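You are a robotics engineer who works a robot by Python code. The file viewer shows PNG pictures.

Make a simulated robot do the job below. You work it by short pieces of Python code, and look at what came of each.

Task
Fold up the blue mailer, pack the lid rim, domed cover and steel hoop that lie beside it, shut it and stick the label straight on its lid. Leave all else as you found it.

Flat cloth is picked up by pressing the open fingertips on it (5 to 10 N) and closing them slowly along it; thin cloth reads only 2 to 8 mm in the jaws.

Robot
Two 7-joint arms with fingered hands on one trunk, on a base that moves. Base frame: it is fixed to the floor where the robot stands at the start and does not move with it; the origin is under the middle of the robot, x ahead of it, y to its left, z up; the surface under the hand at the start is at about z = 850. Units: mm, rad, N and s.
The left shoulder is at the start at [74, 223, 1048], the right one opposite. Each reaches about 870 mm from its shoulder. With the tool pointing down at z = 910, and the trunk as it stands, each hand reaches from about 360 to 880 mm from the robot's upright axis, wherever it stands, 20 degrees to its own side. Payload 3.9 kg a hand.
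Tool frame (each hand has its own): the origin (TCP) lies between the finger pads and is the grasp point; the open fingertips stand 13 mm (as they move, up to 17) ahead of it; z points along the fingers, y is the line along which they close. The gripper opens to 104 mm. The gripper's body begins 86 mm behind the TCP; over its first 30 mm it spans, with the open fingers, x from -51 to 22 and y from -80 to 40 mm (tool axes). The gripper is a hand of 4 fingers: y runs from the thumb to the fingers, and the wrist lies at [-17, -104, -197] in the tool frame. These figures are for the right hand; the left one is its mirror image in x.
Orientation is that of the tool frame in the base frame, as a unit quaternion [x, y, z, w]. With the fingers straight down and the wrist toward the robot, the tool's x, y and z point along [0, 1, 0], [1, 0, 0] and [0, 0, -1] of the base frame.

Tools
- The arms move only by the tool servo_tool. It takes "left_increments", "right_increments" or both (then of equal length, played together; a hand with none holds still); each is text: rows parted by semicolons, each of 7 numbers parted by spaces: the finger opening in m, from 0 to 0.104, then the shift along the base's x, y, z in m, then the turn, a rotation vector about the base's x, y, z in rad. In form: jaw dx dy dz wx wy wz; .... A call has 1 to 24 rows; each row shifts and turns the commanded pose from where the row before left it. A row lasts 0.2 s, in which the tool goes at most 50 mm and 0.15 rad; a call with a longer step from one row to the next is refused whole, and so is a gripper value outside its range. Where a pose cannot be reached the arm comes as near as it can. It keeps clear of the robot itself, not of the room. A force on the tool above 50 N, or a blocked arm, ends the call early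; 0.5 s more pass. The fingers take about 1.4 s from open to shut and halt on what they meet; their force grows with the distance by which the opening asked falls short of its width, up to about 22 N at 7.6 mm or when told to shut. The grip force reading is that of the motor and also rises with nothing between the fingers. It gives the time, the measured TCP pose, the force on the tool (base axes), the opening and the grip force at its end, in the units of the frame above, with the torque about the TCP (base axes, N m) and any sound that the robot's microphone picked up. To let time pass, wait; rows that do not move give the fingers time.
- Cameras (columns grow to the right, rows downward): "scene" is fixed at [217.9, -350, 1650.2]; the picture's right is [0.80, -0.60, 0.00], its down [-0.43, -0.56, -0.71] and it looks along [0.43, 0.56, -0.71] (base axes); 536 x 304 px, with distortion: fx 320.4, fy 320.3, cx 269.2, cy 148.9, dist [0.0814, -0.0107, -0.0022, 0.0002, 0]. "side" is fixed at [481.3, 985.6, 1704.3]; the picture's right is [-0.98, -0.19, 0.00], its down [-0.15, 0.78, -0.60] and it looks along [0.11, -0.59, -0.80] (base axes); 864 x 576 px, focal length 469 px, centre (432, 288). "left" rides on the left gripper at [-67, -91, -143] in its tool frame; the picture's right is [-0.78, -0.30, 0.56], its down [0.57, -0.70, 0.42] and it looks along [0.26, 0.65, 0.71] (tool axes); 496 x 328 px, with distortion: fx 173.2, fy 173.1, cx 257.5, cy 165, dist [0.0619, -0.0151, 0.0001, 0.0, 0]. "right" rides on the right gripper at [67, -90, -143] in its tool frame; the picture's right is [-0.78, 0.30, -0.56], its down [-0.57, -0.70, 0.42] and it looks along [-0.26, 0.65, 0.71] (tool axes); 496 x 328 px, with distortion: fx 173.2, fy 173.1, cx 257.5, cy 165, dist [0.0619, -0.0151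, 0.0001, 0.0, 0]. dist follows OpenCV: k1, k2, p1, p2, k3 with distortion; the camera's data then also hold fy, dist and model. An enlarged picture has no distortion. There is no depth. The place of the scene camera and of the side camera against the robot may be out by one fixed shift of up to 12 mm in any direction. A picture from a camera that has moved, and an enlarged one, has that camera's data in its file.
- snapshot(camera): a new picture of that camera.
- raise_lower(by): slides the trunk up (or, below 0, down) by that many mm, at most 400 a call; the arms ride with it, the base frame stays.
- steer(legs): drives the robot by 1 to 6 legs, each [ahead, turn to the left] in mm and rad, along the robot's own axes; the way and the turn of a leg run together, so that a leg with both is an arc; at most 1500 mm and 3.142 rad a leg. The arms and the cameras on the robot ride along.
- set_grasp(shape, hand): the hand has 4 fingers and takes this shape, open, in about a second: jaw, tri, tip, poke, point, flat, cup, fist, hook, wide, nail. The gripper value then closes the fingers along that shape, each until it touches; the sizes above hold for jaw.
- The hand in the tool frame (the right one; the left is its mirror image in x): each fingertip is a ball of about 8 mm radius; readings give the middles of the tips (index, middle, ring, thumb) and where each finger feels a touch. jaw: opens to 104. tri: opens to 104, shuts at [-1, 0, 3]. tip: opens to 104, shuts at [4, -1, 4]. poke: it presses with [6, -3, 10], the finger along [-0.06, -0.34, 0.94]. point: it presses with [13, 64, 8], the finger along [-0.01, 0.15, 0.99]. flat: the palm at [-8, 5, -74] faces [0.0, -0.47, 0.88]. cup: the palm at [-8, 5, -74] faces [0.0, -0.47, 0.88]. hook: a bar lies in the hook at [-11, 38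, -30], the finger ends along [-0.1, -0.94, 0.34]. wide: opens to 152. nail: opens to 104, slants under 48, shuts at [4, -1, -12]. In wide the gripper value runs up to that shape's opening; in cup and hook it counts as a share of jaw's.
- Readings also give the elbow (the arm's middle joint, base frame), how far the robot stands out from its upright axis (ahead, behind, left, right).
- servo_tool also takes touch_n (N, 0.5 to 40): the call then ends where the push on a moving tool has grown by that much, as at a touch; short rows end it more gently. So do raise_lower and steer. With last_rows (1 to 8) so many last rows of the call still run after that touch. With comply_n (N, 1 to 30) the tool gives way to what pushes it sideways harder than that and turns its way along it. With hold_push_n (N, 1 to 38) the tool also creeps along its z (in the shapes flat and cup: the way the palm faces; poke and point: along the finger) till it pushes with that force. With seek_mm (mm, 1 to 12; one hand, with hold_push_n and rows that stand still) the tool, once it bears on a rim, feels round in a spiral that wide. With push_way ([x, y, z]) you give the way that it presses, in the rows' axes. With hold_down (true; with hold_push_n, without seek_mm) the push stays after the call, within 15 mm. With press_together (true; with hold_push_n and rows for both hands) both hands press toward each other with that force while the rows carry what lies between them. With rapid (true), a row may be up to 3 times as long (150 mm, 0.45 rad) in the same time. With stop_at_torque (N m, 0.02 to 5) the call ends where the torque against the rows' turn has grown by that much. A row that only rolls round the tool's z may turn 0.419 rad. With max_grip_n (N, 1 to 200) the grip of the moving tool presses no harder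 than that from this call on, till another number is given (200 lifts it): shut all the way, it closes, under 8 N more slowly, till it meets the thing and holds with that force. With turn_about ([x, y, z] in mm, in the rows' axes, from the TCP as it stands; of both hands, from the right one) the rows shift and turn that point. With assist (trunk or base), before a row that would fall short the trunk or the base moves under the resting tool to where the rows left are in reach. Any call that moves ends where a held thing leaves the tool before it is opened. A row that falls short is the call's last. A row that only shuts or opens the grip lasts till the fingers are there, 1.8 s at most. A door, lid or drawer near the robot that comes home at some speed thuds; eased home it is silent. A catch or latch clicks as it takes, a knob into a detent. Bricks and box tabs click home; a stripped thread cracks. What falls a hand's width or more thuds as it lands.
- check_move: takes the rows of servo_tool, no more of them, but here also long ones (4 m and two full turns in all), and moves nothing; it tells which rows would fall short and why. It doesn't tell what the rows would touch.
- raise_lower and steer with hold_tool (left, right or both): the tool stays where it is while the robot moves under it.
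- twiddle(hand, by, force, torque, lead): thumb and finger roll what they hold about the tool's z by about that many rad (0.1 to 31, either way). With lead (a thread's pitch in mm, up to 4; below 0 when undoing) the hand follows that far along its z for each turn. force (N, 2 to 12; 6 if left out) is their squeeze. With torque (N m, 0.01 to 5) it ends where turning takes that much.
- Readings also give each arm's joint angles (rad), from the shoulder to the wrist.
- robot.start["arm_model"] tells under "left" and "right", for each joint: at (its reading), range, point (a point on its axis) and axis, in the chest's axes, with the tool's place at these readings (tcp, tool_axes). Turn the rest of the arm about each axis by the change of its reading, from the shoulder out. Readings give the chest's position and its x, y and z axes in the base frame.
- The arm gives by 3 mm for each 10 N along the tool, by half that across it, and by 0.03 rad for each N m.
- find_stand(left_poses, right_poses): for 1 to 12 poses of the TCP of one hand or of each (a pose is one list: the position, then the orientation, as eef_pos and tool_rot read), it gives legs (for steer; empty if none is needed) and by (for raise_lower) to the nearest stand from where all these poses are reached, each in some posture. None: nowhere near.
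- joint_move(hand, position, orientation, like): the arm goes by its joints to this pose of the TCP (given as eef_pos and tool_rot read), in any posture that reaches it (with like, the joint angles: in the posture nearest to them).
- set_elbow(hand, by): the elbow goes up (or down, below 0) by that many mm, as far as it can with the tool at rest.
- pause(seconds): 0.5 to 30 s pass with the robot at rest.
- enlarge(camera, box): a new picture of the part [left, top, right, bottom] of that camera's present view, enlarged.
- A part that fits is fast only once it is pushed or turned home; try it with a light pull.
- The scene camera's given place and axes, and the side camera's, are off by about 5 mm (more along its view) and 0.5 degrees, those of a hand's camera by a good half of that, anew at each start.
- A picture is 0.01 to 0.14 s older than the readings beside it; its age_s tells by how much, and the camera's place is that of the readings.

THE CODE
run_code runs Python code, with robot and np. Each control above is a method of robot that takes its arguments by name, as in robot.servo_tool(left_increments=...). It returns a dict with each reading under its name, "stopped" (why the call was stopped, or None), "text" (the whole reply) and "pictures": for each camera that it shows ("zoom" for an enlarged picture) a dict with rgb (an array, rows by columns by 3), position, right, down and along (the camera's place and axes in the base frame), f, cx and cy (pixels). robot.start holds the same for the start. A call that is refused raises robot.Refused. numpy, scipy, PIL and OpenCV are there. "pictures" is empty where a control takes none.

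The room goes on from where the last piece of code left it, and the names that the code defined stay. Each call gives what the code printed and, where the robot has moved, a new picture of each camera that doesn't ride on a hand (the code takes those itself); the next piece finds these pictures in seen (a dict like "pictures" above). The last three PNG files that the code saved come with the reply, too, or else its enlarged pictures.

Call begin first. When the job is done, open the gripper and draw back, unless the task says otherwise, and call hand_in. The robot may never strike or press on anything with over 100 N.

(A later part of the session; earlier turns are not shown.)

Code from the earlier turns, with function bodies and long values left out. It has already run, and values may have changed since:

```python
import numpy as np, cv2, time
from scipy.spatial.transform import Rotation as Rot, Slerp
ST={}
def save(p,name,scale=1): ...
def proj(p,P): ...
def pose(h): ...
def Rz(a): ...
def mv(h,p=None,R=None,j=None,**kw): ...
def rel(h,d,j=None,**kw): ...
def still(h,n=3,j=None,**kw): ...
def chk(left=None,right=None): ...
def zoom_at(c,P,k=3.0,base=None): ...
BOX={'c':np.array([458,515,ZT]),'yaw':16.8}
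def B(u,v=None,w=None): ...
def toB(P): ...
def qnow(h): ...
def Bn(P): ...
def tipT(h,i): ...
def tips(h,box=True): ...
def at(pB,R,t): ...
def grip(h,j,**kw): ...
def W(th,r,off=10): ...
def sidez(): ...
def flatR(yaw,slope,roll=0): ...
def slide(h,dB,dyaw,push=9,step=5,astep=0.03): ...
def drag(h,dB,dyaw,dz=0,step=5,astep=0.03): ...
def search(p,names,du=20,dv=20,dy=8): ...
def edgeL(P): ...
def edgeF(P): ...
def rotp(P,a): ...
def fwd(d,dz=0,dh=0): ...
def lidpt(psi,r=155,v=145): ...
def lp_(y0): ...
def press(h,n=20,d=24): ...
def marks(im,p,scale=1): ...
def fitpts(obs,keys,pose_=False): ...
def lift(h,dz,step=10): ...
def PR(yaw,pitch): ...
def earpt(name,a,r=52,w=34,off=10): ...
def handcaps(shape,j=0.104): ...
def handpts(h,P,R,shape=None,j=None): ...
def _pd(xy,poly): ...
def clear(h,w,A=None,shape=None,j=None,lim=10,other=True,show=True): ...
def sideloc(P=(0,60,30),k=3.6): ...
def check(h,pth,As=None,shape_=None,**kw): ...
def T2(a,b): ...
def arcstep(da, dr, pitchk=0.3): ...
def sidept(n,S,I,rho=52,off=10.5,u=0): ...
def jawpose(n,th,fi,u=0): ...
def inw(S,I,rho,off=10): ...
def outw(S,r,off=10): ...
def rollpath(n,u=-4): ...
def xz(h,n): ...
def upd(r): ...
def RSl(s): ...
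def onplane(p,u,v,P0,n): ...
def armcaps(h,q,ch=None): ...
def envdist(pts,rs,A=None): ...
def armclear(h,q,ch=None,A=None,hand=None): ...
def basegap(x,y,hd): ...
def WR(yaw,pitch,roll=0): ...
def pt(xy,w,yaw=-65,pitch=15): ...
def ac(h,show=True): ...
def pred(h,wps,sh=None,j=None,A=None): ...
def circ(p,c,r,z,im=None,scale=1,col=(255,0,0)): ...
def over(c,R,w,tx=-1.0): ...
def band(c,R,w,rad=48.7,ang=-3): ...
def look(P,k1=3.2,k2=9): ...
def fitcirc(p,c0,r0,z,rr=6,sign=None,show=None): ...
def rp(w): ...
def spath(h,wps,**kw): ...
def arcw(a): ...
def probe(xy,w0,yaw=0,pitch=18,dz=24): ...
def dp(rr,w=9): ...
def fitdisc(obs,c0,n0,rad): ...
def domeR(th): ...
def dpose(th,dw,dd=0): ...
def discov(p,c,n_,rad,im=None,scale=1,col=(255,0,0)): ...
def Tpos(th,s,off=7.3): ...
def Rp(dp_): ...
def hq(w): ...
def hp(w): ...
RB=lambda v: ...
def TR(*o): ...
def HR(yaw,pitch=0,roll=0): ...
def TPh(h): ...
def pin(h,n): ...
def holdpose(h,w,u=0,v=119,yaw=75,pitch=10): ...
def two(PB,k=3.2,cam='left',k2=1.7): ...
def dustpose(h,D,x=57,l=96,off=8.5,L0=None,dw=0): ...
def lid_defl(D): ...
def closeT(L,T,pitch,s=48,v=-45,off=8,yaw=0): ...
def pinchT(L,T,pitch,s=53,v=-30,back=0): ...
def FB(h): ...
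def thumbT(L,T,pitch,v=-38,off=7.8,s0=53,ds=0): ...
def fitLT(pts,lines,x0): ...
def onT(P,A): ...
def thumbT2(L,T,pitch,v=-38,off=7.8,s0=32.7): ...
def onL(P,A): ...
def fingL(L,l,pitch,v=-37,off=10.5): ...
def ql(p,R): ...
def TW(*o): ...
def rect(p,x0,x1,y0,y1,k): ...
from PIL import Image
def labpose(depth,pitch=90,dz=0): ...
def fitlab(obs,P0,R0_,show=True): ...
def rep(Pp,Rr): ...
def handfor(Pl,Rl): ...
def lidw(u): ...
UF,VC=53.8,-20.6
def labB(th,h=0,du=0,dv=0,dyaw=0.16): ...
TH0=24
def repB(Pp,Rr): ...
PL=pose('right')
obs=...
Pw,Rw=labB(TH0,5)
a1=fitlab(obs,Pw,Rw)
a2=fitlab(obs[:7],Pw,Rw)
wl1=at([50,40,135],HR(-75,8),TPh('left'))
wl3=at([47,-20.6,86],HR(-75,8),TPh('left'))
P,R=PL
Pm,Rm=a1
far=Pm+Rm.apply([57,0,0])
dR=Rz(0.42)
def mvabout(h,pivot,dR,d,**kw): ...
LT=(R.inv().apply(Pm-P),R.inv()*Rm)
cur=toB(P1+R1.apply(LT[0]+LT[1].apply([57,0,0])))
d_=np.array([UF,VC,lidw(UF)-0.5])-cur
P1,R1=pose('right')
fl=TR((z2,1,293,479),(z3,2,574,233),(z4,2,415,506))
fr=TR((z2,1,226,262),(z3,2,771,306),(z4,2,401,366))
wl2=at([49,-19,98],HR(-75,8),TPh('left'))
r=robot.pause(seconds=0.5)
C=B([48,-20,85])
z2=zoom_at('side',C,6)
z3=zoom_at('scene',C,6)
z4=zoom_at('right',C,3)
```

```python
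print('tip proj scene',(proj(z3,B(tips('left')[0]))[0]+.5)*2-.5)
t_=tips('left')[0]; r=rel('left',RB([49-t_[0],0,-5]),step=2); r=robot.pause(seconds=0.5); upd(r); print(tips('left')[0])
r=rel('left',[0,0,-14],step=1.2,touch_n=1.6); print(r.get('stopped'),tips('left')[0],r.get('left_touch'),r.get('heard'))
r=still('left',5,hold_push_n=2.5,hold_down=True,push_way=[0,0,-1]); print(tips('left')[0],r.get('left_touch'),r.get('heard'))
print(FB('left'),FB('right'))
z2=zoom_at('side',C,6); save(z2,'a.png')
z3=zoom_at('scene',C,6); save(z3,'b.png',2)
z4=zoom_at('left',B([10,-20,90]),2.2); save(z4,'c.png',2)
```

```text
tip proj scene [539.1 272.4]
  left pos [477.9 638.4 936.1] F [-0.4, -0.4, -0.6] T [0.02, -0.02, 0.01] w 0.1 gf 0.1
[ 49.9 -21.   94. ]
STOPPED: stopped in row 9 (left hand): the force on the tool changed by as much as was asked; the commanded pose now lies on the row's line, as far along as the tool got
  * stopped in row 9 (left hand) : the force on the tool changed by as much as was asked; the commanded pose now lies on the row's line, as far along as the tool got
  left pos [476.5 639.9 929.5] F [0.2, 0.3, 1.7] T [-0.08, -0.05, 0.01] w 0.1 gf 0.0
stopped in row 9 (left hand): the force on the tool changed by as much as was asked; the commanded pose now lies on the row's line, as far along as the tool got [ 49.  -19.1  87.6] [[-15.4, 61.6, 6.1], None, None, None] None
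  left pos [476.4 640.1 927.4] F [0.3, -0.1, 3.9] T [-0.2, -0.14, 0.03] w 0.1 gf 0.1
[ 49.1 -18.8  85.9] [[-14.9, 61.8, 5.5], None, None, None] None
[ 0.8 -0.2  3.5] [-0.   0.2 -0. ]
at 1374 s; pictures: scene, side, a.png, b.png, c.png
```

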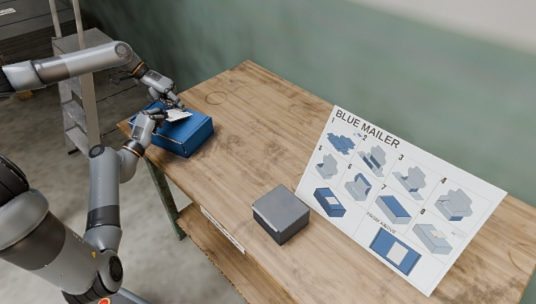

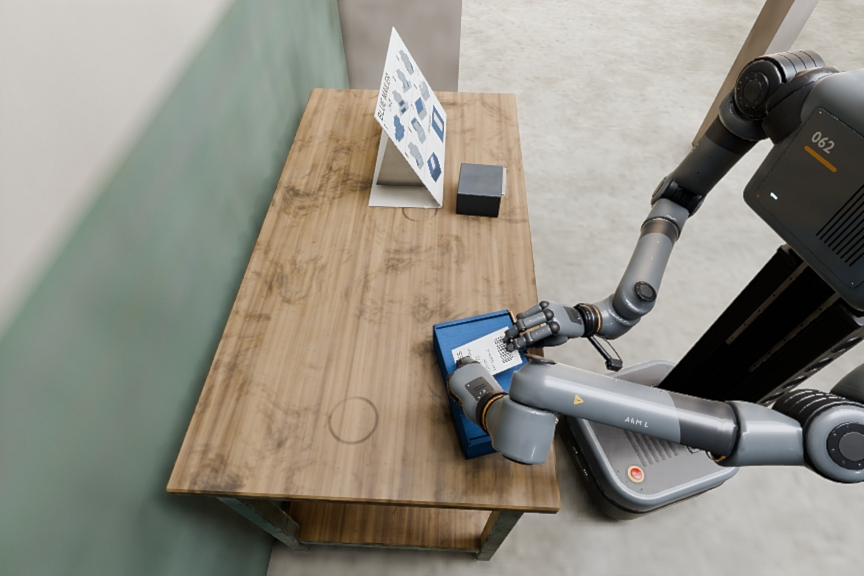

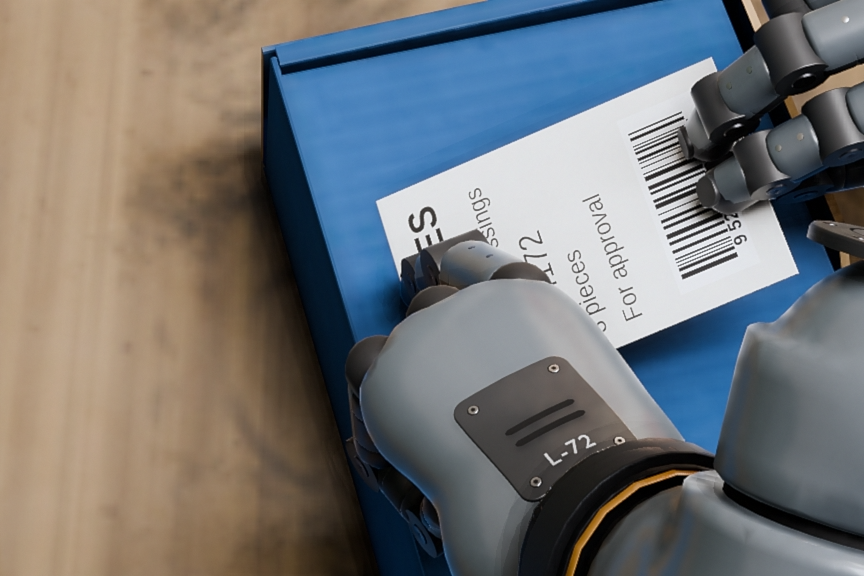

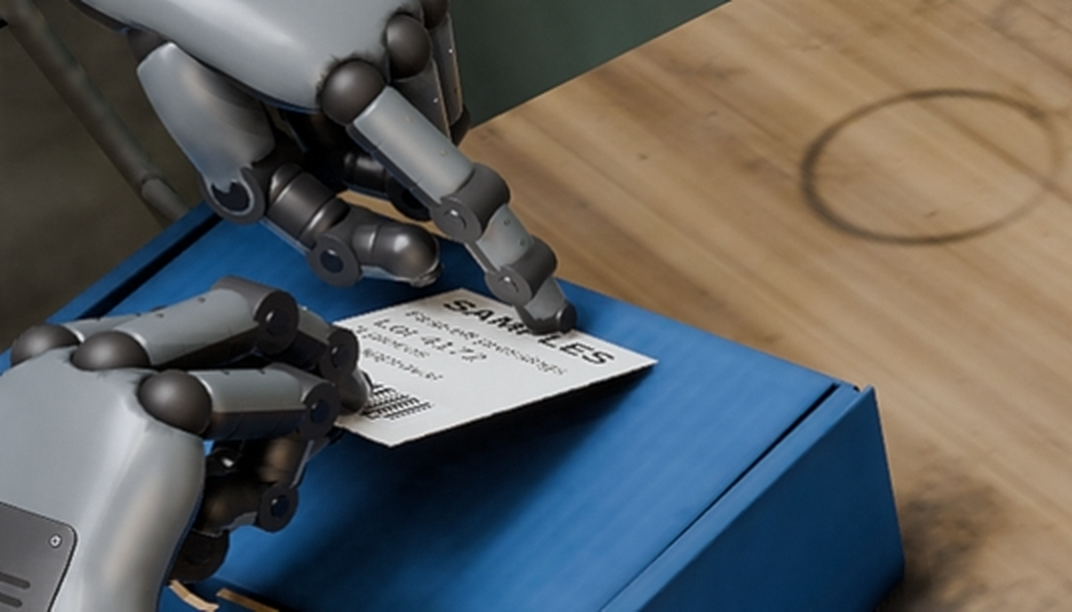

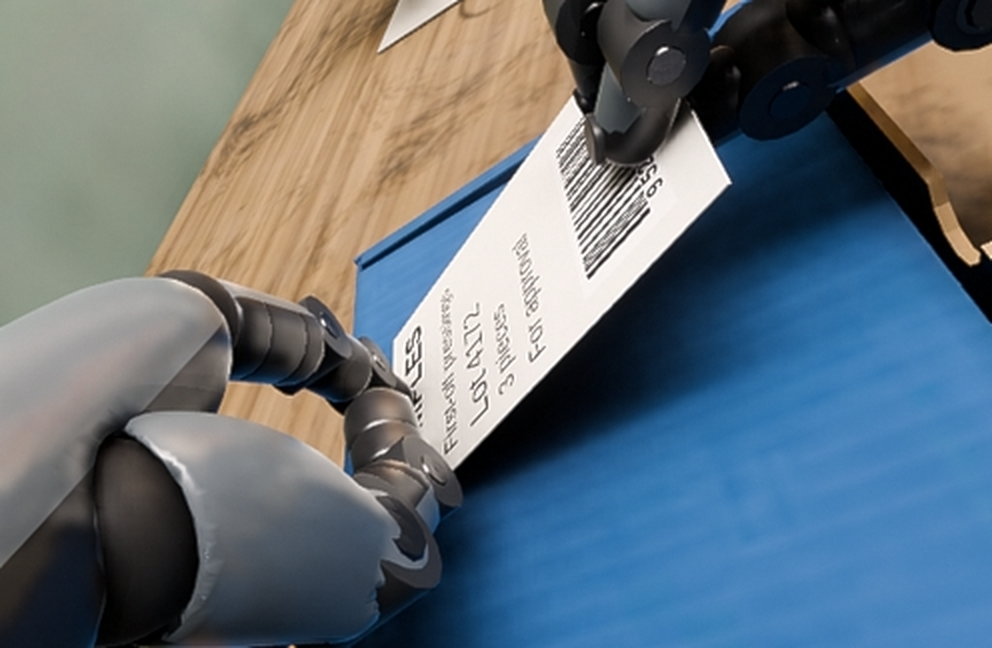

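```python
r=grip('right',0.005); print(r.get('right_touch'),r.get('heard'),r.get('stopped'))
r=grip('right',0.014); print(r.get('right_touch'),r.get('heard'),r.get('stopped'))
print(tips('right'),tips('left')[0],FB('left'))
C=B([0,-20,90])
z2=zoom_at('side',C,6); save(z2,'a.png')
z3=zoom_at('scene',C,6); save(z3,'b.png',2)
z4=zoom_at('left',B([-10,-20,95]),2.0); save(z4,'c.png',2)
```

```text
None None None
None None None
[[-34.2  -9.6 131.9]
 [-33.3 -29.  131.8]
 [-95.4 -50.1 135.1]
 [-46.3 -20.1 104.7]] [ 49.  -18.9  85.9] [-0.1 -0.4  1.8]
at 1376 s; pictures: scene, side, a.png, b.png, c.png
```

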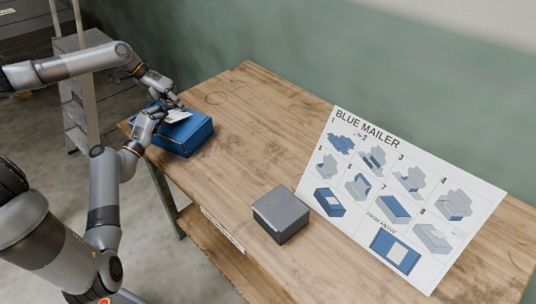

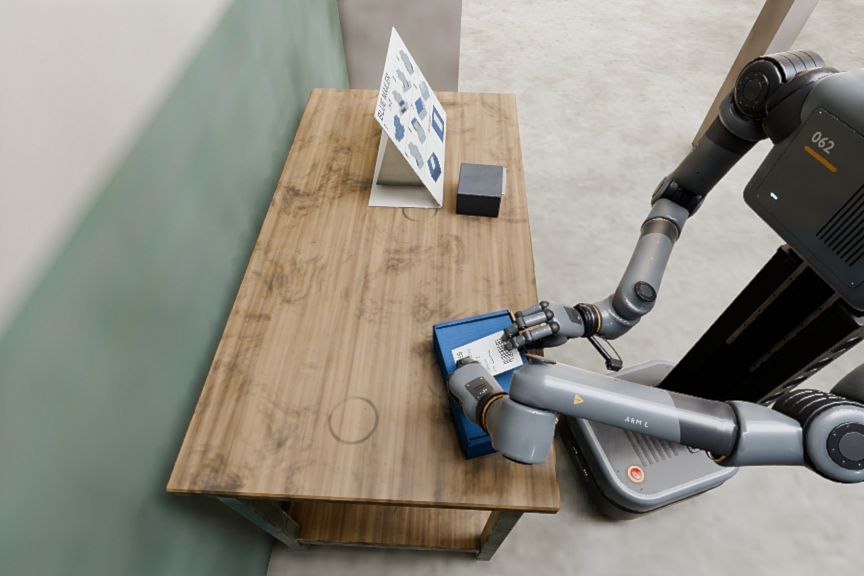

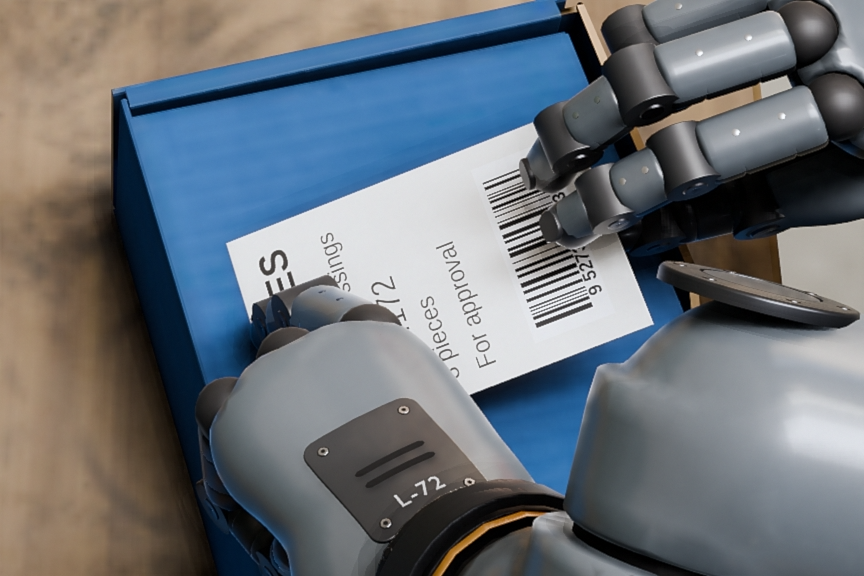

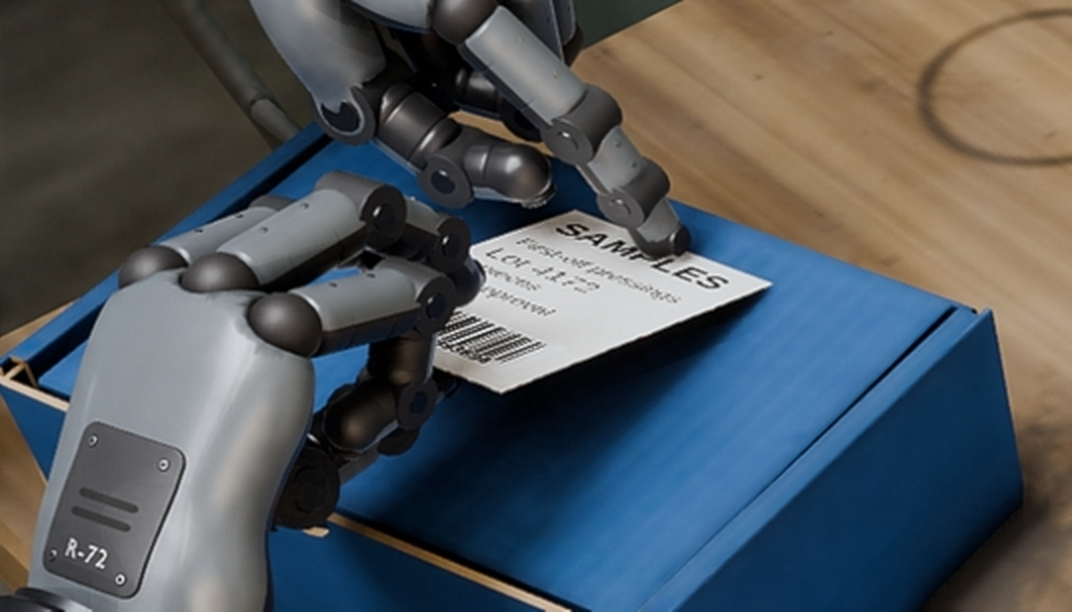

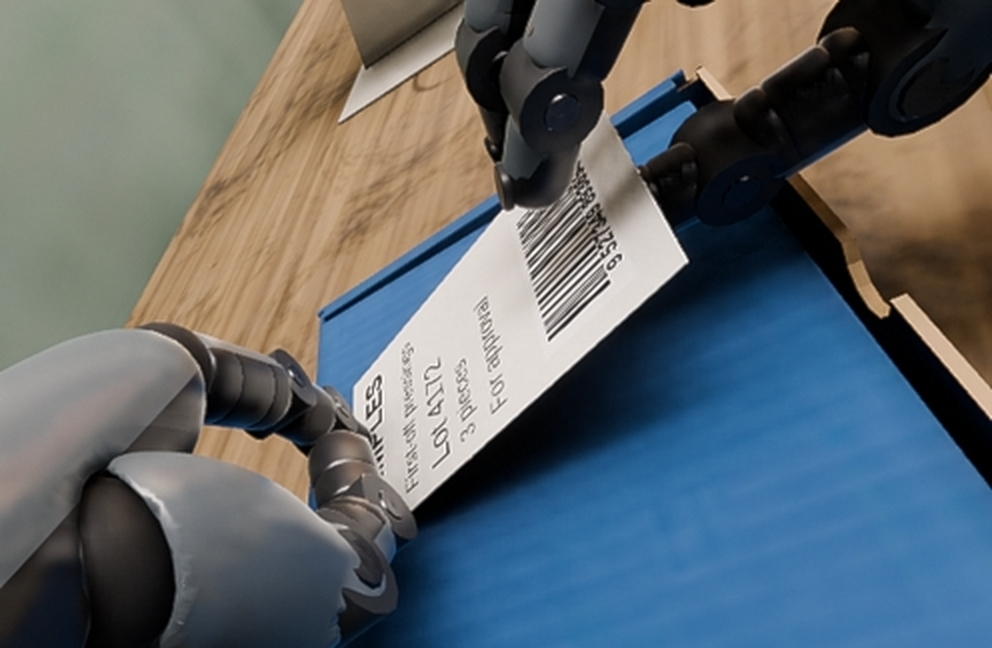

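```python
THr=tipT('right',3).copy(); P,R=pose('right'); 
def thp(u,w,dp): 
    Rn=Rot.from_rotvec(RB([0,1,0])*np.radians(dp))*R
    return at([u,-20.1,w],Rn,THr)
zdir=Rz(-BOX['yaw']).apply(R.apply([0,0,1])); print('pitch now',np.degrees(np.arctan2(zdir[0],-zdir[2])))
SEQ=[(-48,99,7),(-50,92,15),(-57,91,16),(-64,91,16),(-72,92,16),(-85,98,16)]
for a in SEQ:
    w=thp(*a); print(a,end=''); clear('right',w,shape='tri',j=0.014,lim=14,other=False)
print(chk(right=[thp(*a) for a in SEQ]))
```

```text
pitch now 68.85067721530615
(-48, 99, 7)     clear
(-50, 92, 15)     L/thumb_tip:10 F/thumb:12 F/thumb_tip:13
(-57, 91, 16)     F/thumb:9 L/thumb_tip:9 F/thumb_tip:10 T/thumb_tip:14
(-64, 91, 16)     F/thumb_tip:8 F/thumb:9 L/thumb_tip:9 T/thumb_tip:12
(-72, 92, 16)     F/thumb_tip:7 L/thumb_tip:10 T/thumb_tip:11 F/thumb:12
(-85, 98, 16)     F/thumb_tip:11
every row is in reach
right fingertips at the last pose, as now bent (base frame): [[397.0, 543.0, 972.0], [405.0, 526.0, 972.0], [361.0, 483.0, 991.0], [384.0, 526.0, 948.0]]
at 1376 s; pictures: scene, side
```

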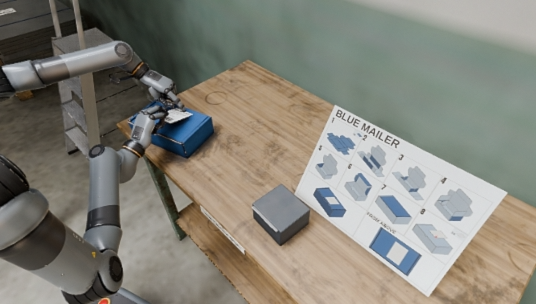

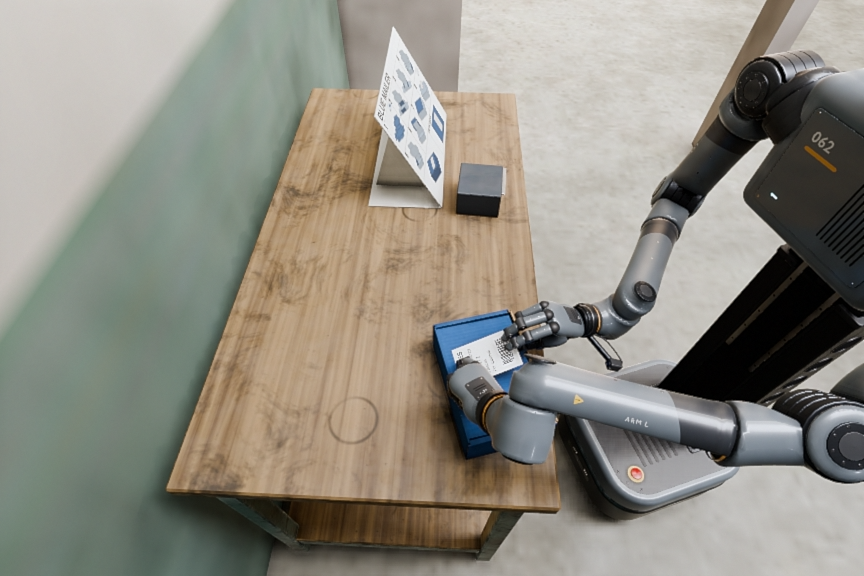

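```python
for a in SEQ:
    r=spath('right',[thp(*a)],step=1.5,astep=0.025); print(a,tips('right')[3],tips('left')[0],r.get('heard'))
    if r.get('stopped'): break
print(FB('left'))
C=B([0,-20,80])
z2=zoom_at('side',C,6); save(z2,'a.png')
z3=zoom_at('scene',C,6); save(z3,'b.png',2)
z4=zoom_at('left',B([-10,-20,80]),2.0); save(z4,'c.png',2)
```

```text
right pos [420.3 544.1 966. ] F [0.0, 0.6, -0.8] T [-0.03, 0.01, 0.02] w 13.9 gf 0.0
(-48, 99, 7) [-49.7 -20.6 100.2] [ 49.  -19.   85.6] None
  right pos [422.8 546.2 956.1] F [-0.3, 0.0, 1.4] T [-0.01, 0.01, 0.0] w 13.9 gf 0.0
(-50, 92, 15) [-48.7 -19.6  91.2] [ 49.  -18.9  85.4] None
  right pos [414.7 543.2 955.4] F [-0.6, 0.2, -0.1] T [0.0, -0.02, 0.02] w 13.9 gf 0.0
(-57, 91, 16) [-57.4 -19.1  90.6] [ 49.9 -19.8  84.7] None
  right pos [410.  538.4 956.1] F [0.1, 0.5, -1.1] T [0.01, 0.03, -0.04] w 13.9 gf 0.1
(-64, 91, 16) [-63.8 -21.5  91.3] [ 49.9 -19.8  84.8] None
  right pos [401.1 536.3 957.1] F [-0.2, -1.3, 0.3] T [0.0, 0.01, -0.01] w 14.2 gf 0.0
(-72, 92, 16) [-71.5 -19.6  92.6] [ 49.5 -19.4  84.1] None
  right pos [390.6 531.4 963. ] F [-0.4, -0.9, -0.6] T [0.02, -0.02, -0.03] w 14.2 gf 0.1
(-85, 98, 16) [-83.  -19.8  98.5] [ 50.4 -21.8  83.4] None
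[-0.2 -0.1  2.4]
at 1387 s; pictures: scene, side, a.png, b.png, c.png
```

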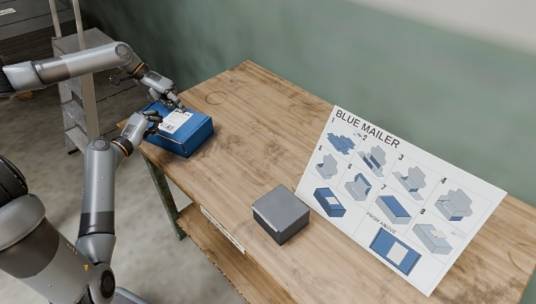

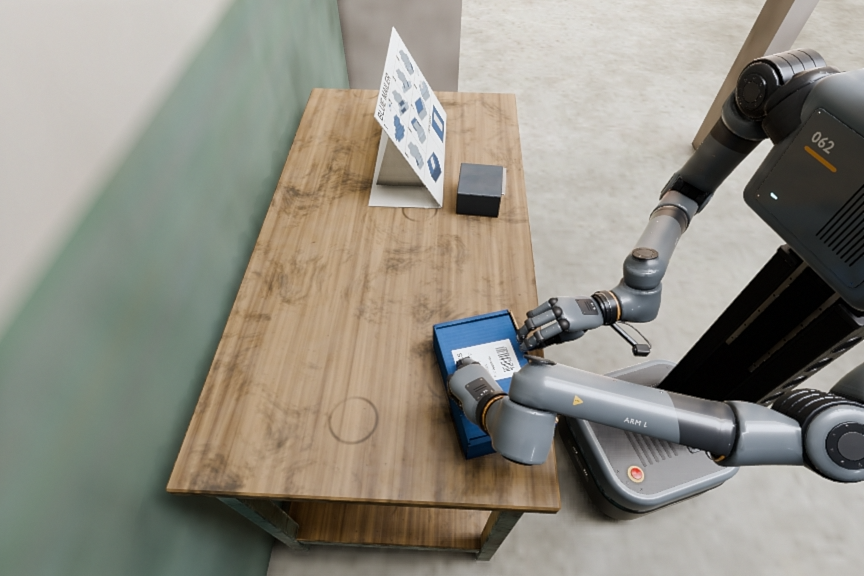

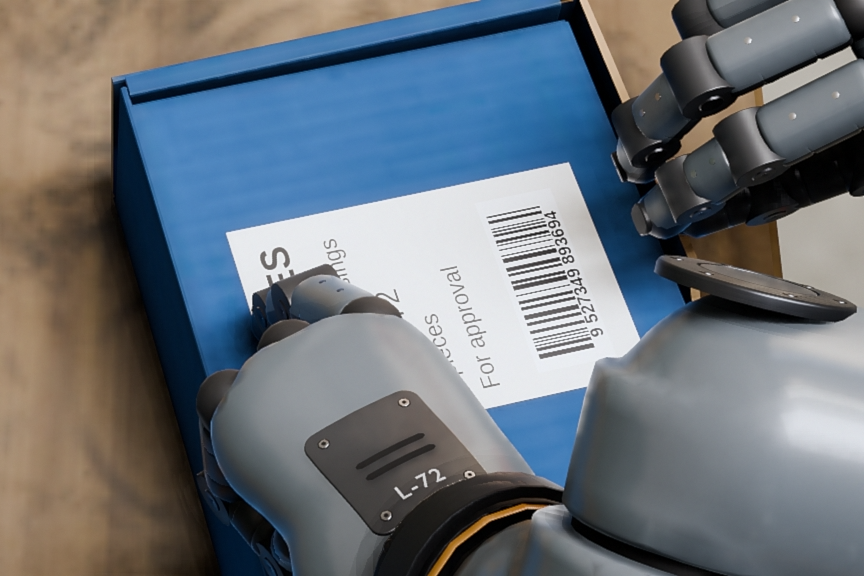

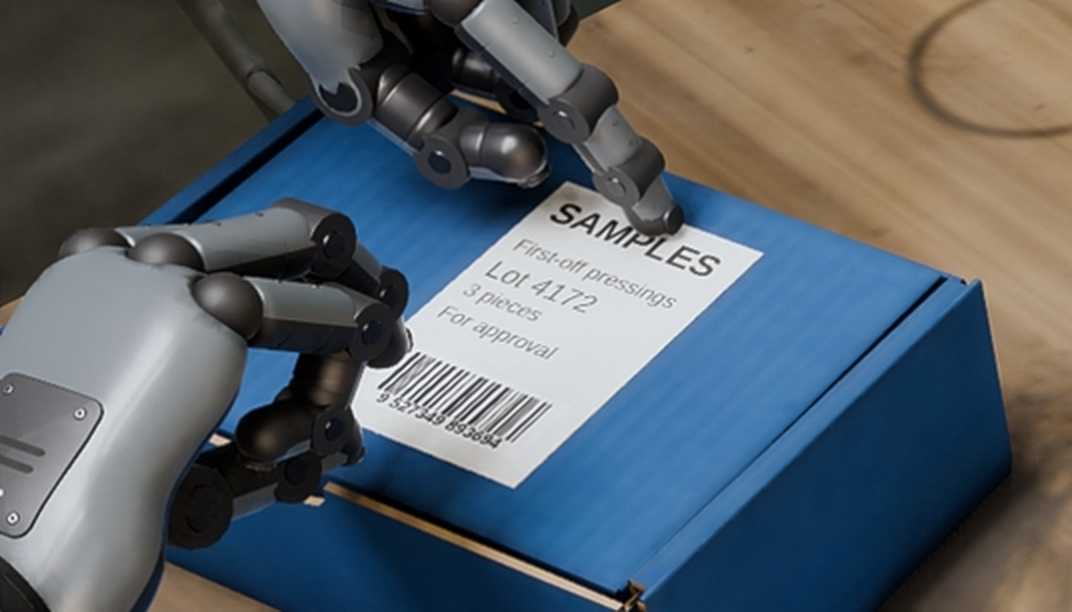

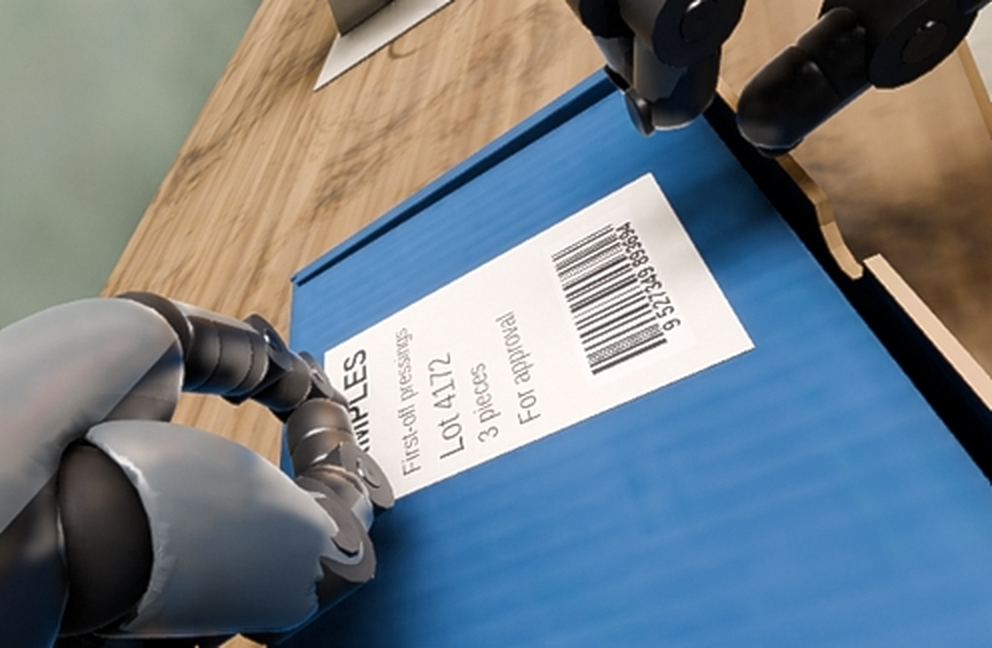

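```python
fr=TR((z2,1,226,233),(z3,2,764,252),(z4,2,324,352)); nr=TR((z2,1,568.5,162.5),(z3,2,515,489),(z4,2,651,173))
print(fr,nr,'yaw',np.degrees(np.arctan2((fr[0]-nr[0])[1],(fr[0]-nr[0])[0])))
r=rel('right',RB([-25,-20,30]),step=8)
r=mv('right',*at([-70,-200,190],HR(0,60),np.zeros(3)),step=18)
def press(u,v,n=8,lift=12):
    w=at([u,v,lidw(u)+8+lift],HR(-75,8),TPh('left'))
    r=mv('left',*w,step=10,quiet=True)
    r=rel('left',[0,0,-lift-8],step=2,touch_n=2,quiet=True); hd1=r.get('heard')
    r=still('left',6,hold_push_n=n,push_way=[0,0,-1]); t_=tips('left')[0]; hd2=r.get('heard')
    r=rel('left',[0,0,lift+4],step=4,quiet=True); print('pressed',t_,hd1,hd2,r.get('heard'))
r=still('left',6,hold_push_n=8,push_way=[0,0,-1]); print(r.get('heard'))
r=rel('left',[0,0,16],step=3)
press(-1,-20,10)
C=B([0,-20,80])
z3=zoom_at('scene',C,6); save(z3,'b.png',2)
```

```text
(array([ 56.6, -57.1,  76.9]), array([0.3, 0.5, 0.7])) (array([-58.3, -58.1,  72.4]), array([0.5, 0.5, 0.1])) yaw 0.4986451952653653
  right pos [377.4 501.5 991.1] F [-0.1, 0.5, -0.1] T [0.0, 0.04, 0.02] w 14.2 gf 0.0
  right pos [ 471.3  370.4 1041.5] F [0.6, -0.4, 0.0] T [0.04, -0.01, 0.0] w 14.2 gf 0.1
  left pos [476.4 638.8 923.2] F [-0.7, 1.4, 6.0] T [-0.38, -0.21, -0.02] w 96.0 gf 0.1
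None
  left pos [477.3 639.5 934.7] F [0.1, 0.0, 0.1] T [0.0, -0.02, -0.05] w 96.0 gf 0.1
  left pos [429.4 616.8 919.7] F [-2.0, 1.8, 9.4] T [-0.59, -0.3, -0.05] w 0.0 gf 0.0
pressed [ -2.9 -20.5  80.5] None None None
at 1401 s; pictures: scene, side, b.png
```

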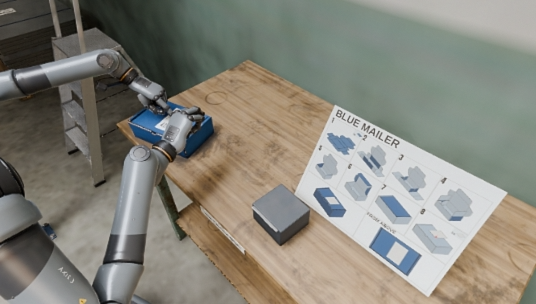

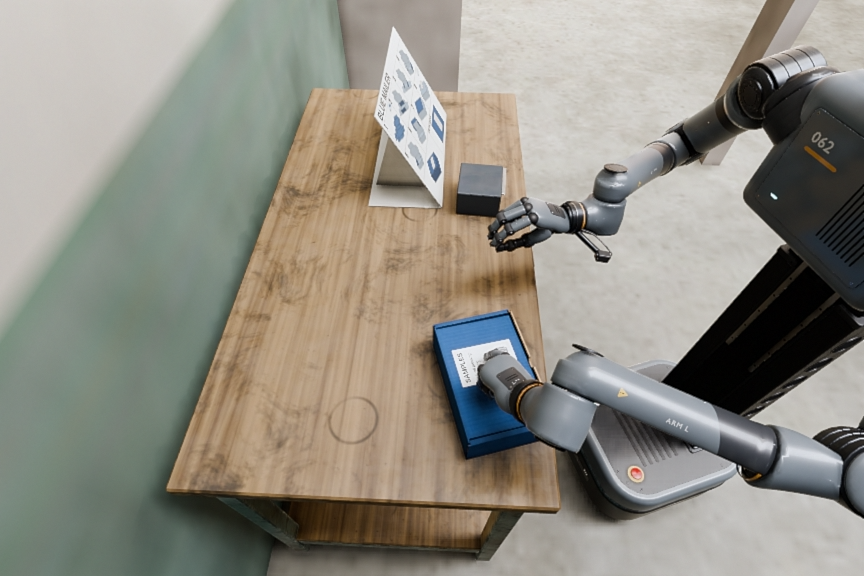

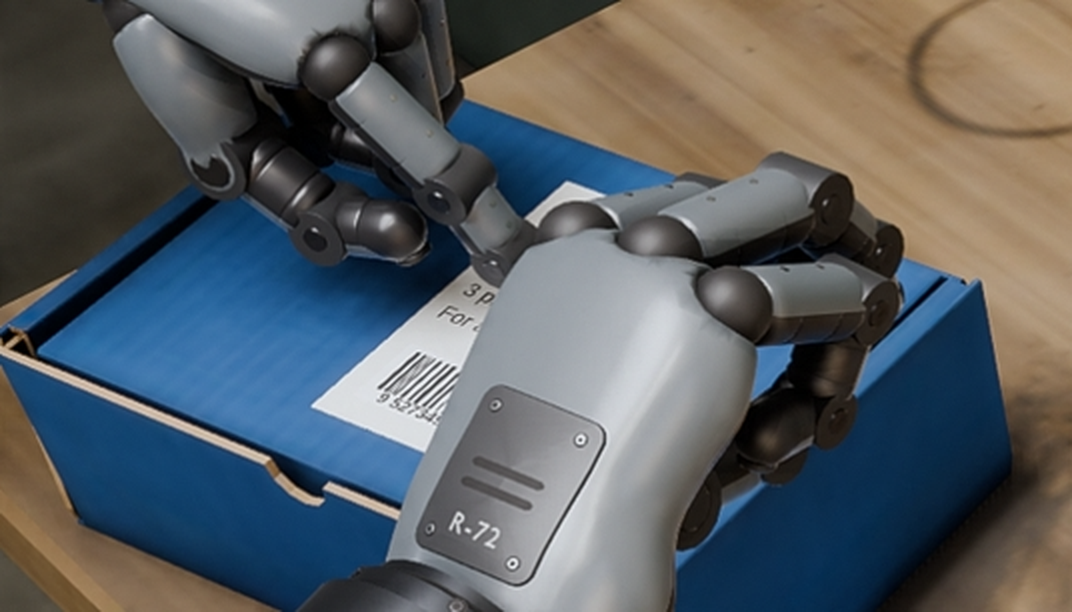

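```python
for u,v in [(44,-47),(44,7),(22,-20),(0,7),(0,-47),(-24,-20),(-46,-47),(-46,-20),(-46,7)]:
    press(u,v,8,lift=9)
r=mv('left',*at([60,170,170],HR(-70,8),TPh('left')),step=18,astep=0.1)
r=mv('right',*at([-60,-230,300],HR(10,45),np.zeros(3)),step=18)
za=zoom_at('side',B([0,0,76]),4.0); save(za,'a.png')
zc=zoom_at('left',B([0,-10,76]),2.0); save(zc,'c.png',2)
zb=zoom_at('scene',B([0,0,76]),5); save(zb,'b.png',2)
```

```text
left pos [484.2 611.1 922.7] F [-1.2, 0.9, 7.4] T [-0.39, -0.22, 0.04] w 0.0 gf 0.1
pressed [ 45.4 -49.2  81.8] None None None
  left pos [460.9 660.4 922.8] F [-1.0, 0.5, 7.9] T [-0.47, -0.24, -0.04] w 0.1 gf 0.1
pressed [44.   5.  82.2] None None None
  left pos [453.4 626.  921.8] F [-1.0, 1.4, 8.7] T [-0.51, -0.25, -0.08] w 0.3 gf 0.0
pressed [ 22.9 -23.3  81.2] None None None
  left pos [420.3 643.1 920.4] F [-1.3, 1.3, 7.8] T [-0.41, -0.21, -0.03] w 0.0 gf 0.2
pressed [ 0.   6.7 80.1] None None None
  left pos [442.5 591.5 921.7] F [-2.2, 1.5, 8.2] T [-0.48, -0.29, -0.03] w 0.2 gf 0.1
pressed [ -1.1 -50.   80.9] None None None
  left pos [411.4 606.5 919.5] F [-0.9, 1.9, 8.1] T [-0.51, -0.27, -0.05] w 0.2 gf 0.1
pressed [-23.5 -23.   78.2] None None None
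  left pos [402.2 574.9 918.6] F [-0.8, 0.8, 8.7] T [-0.53, -0.29, -0.02] w 0.0 gf 0.1
pressed [-44.8 -47.9  77.9] None None None
  left pos [389.7 598.9 919.4] F [-0.7, 1.2, 7.1] T [-0.42, -0.21, -0.03] w 0.0 gf 0.1
pressed [-46.8 -20.5  78.7] None None None
  left pos [379.1 623.5 920.3] F [-2.6, 1.0, 7.4] T [-0.42, -0.24, -0.04] w 0.1 gf 0.2
pressed [-46.    6.   79.5] None None None
  left pos [ 402.2  809.4 1010.7] F [0.6, 0.3, 0.1] T [0.03, -0.02, 0.01] w 0.1 gf 0.0
  * right hand out of reach, approached as far as the arm can : row 7 (row 7: joint 3, 5 at its end (1 is at the shoulder); short by 16.0 mm and 0.035 rad)
  right pos [ 492.1  349.1 1135.8] F [-1.0, 0.1, 0.1] T [0.0, 0.0, -0.02] w 14.2 gf 0.0
at 1464 s; pictures: scene, side, a.png, c.png, b.png
```

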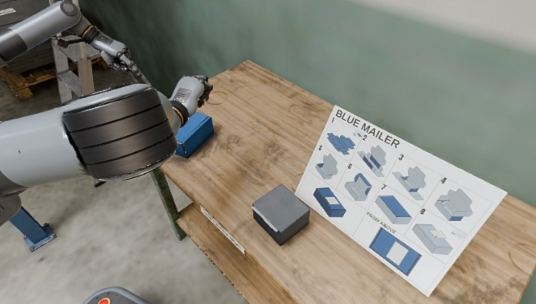

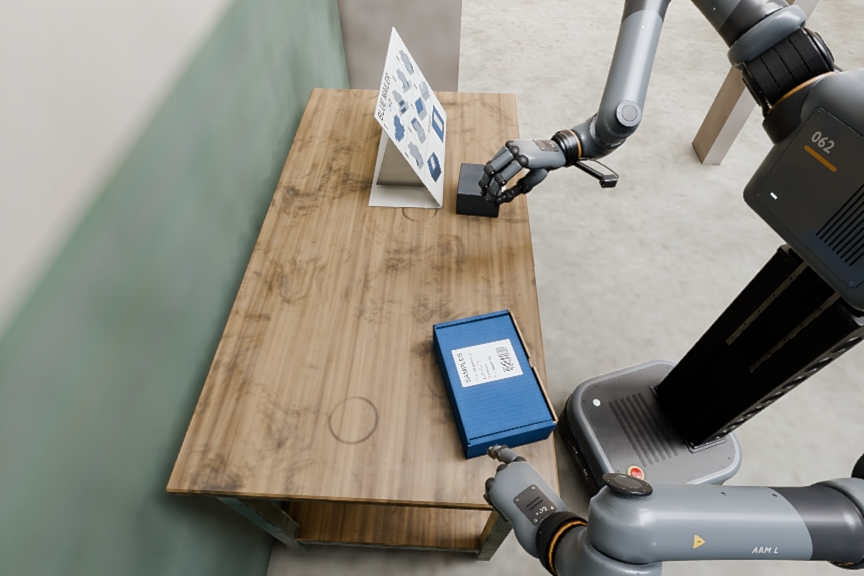

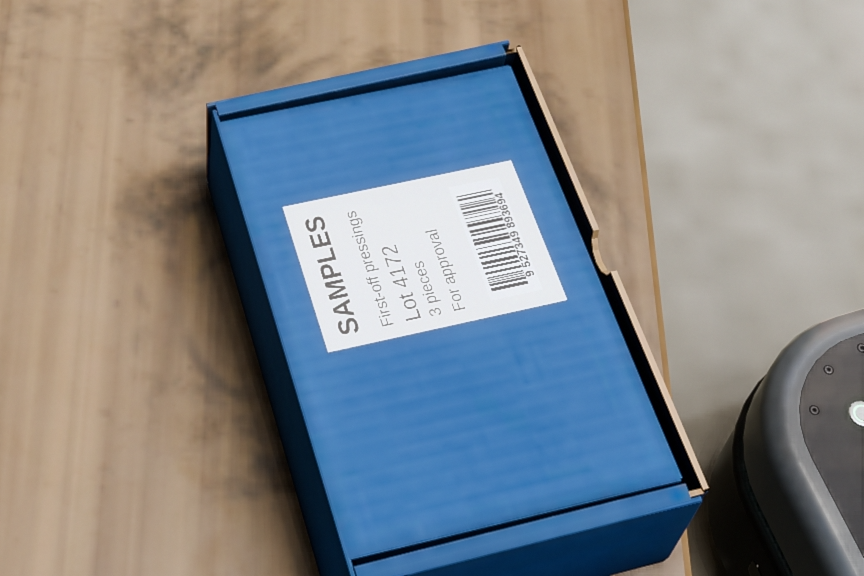

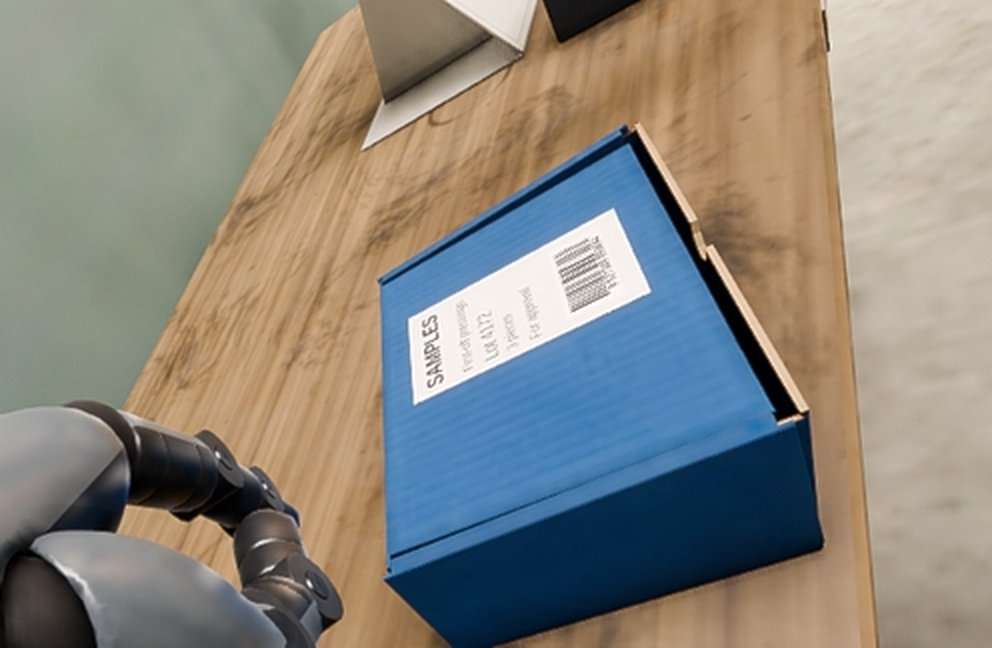

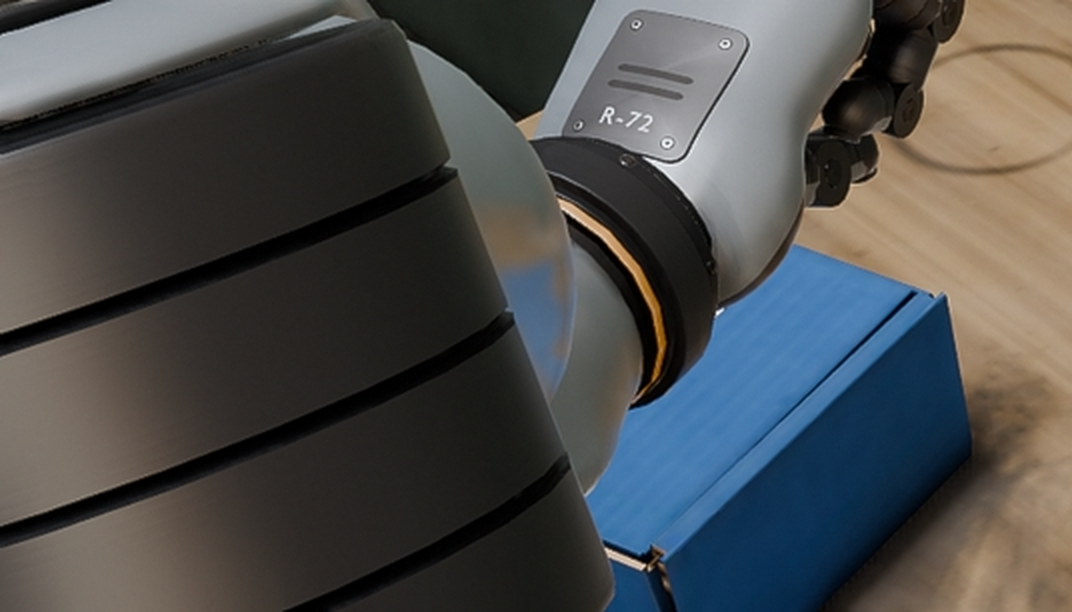

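```python
print(qnow('right').round(2), ST.get('right_elbow'), [k for k in ST.keys()])
print(armclear('right',qnow('right')))
back=at([-70,-200,190],HR(0,60),np.zeros(3))
pred('right',[back])
print(chk(right=[back]))
```

```text
[ 2.2  1.7 -2.5  2.5  2.9  0.9 -1. ] [242.2, -39.1, 1418.6] ['stopped', 't', 'left_eef_pos', 'left_tool_rot', 'left_wrist_force', 'left_wrist_torque', 'left_grip_width', 'left_finger_force', 'left_shape', 'left_fingertips', 'left_joint angles', 'left_elbow', 'right_eef_pos', 'right_tool_rot', 'right_wrist_force', 'right_wrist_torque', 'right_grip_width', 'right_finger_force', 'right_shape', 'right_fingertips', 'right_joint angles', 'right_elbow', 'trunk travel left (down, up)', 'robot x, y, heading', 'stands out', 'chest position', 'chest axes', 'arm_model', "right joints allow a turn about the tool's z of", 'left_mean force', 'right_mean force', "left joints allow a turn about the tool's z of", 'stopped in row 6 (right hand)', 'left hand out of reach, approached as far as the arm can', 'stopped in row 3 (right hand)', 'stopped in row 5 (right hand)', 'stopped in row 6 (left hand)', 'stopped in row 8 (right hand)', 'stopped in row 5 (left hand)', 'stopped in row 4 (right hand)', 'stopped in row 7 (right hand)', 'stopped in row 12 (right hand)', 'stopped in row 11 (right hand)', 'stopped in row 10 (right hand)', 'stopped in row 9 (right hand)', 'right hand out of reach, approached as far as the arm can', 'stopped in row 7 (left hand)', 'stopped in row 3 (left hand)', 'stopped in row 9 (left hand)', 'stopped in row 8 (left hand)']
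{'card': 366, 'strut': 444, 'disp': 264, 'wall': 696, 'table': 294, 'box': 284}
  0 [1.15, 1.34, -1.79, 2.35, 2.45, 1.52, -1.02] {'card': 359, 'strut': 443, 'disp': 209, 'wall': 732, 'table': 168, 'box': 181, 'h_card': 323, 'h_strut': 414, 'h_wall': 596}
every row is in reach
right fingertips at the last pose, as now bent (base frame): [[477.0, 379.0, 1052.0], [485.0, 362.0, 1051.0], [437.0, 319.0, 1062.0], [466.0, 365.0, 1026.0]]
at 1464 s; pictures: scene, side
```

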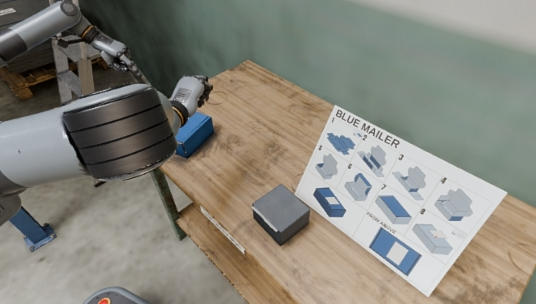

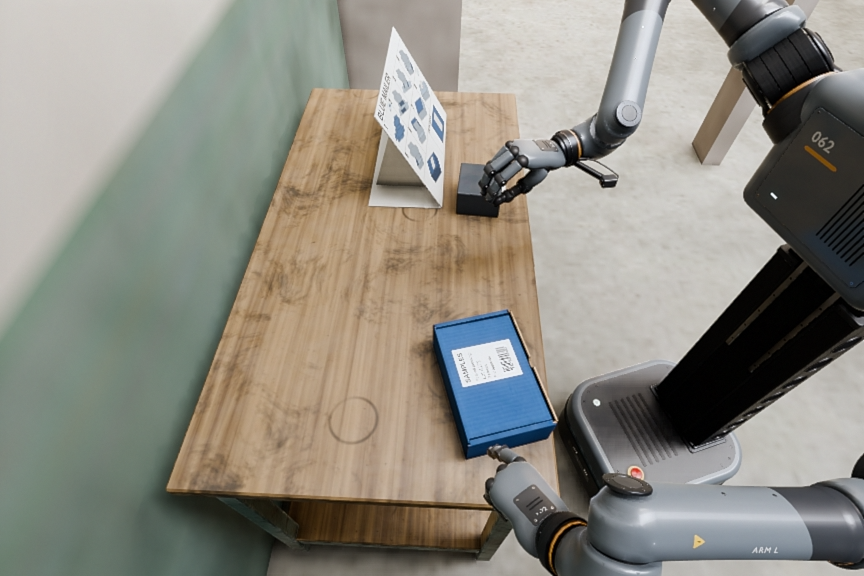

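```python
r=mv('right',*back,step=12,astep=0.05); print(qnow('right').round(2),ST['right_elbow'])
r=mv('right',*at([-70,-200,200],HR(0,78),np.zeros(3)),step=12,astep=0.05); print(qnow('right').round(2),ST['right_elbow'],armclear('right',qnow('right')))
for k in range(3):
    if ST['right_elbow'][2]<1060: break
    r=robot.set_elbow(hand='right',by=-110); upd(r); print(qnow('right').round(2),ST['right_elbow'],r.get('stopped'),armclear('right',qnow('right')))
```

```text
right pos [ 468.8  368.4 1041.1] F [0.2, 0.7, -0.7] T [0.01, 0.01, -0.05] w 14.2 gf 0.1
[ 1.5  1.2 -2.1  2.3  2.6  1.7 -0.9] [334.2, 55.1, 1325.4]
  right pos [ 473.8  368.5 1050. ] F [0.0, 0.3, 0.4] T [0.02, -0.01, 0.02] w 14.2 gf 0.0
[ 1.1  1.2 -1.9  2.2  2.1  1.8 -0.9] [330.5, 42.0, 1259.7] {'card': 337, 'strut': 423, 'disp': 185, 'wall': 725, 'table': 117, 'box': 155}
[ 0.3  1.2 -1.   2.2  1.8  1.3 -1.1] [233.9, -42.8, 1151.6] None {'card': 338, 'strut': 424, 'disp': 187, 'wall': 726, 'table': 118, 'box': 155}
[-0.2  0.6 -0.4  2.2  1.4  0.7 -1.2] [86.1, -19.6, 1041.3] None {'card': 338, 'strut': 423, 'disp': 186, 'wall': 727, 'table': 118, 'box': 157}
at 1471 s; pictures: scene, side
```

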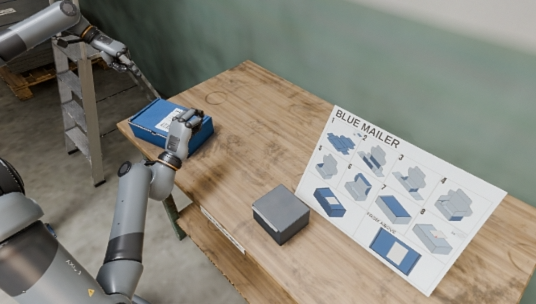

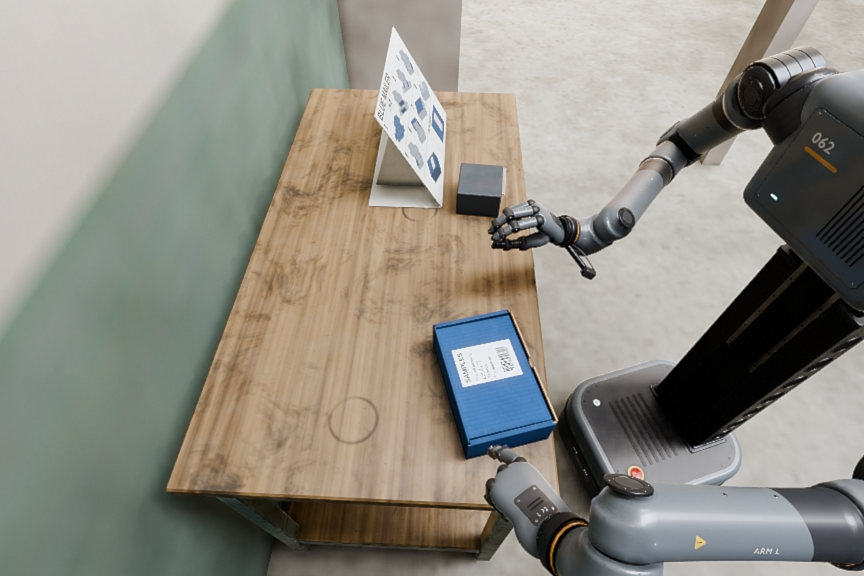

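```python
C=B([0,-20,80])
r=mv('left',*at([0,10,110],HR(-75,8),TPh('left')),step=15,astep=0.08)
r=mv('left',*at([-5,0,92],HR(-75,8),TPh('left')),step=8)
zA=zoom_at('side',C,6)
r=rel('left',[0,0,-18],step=2,touch_n=2,quiet=True)
r=still('left',6,hold_push_n=6,push_way=[0,0,-1]); print(tips('left')[0])
r=rel('left',RB([4.5,0,0]),step=0.5,hold_push_n=6,push_way=[0,0,-1]); print(tips('left')[0],FB('left'))
r=rel('left',[0,0,14],step=3)
zB=zoom_at('side',C,6)
save(zA,'a.png'); save(zB,'b.png')
d_=np.abs(zA['rgb'].astype(int)-zB['rgb'].astype(int)).max(2); Image.fromarray(np.clip(d_*3,0,255).astype(np.uint8)).save('c.png')
```

```text
left pos [420.6 646.3 954.9] F [0.5, 0.1, 0.4] T [0.0, 0.02, 0.0] w 0.1 gf 0.0
  left pos [419.4 633.5 933.9] F [-0.6, 0.1, -0.6] T [0.03, 0.02, -0.06] w 0.1 gf 0.1
  left pos [418.1 633.7 921.6] F [-0.9, 1.2, 5.2] T [-0.32, -0.17, -0.04] w 0.0 gf 0.0
[-6.2 -0.4 80.5]
  left pos [422.6 634.  922.5] F [-3.1, -2.4, 7.3] T [-0.39, -0.19, -0.26] w 0.0 gf 0.1
[-2.8 -1.1 81. ] [-3.   1.7  7. ]
  left pos [422.5 635.9 931.3] F [0.8, -0.4, 0.0] T [0.02, 0.0, 0.0] w 95.9 gf 0.0
at 1483 s; pictures: scene, side, a.png, b.png, c.png
```

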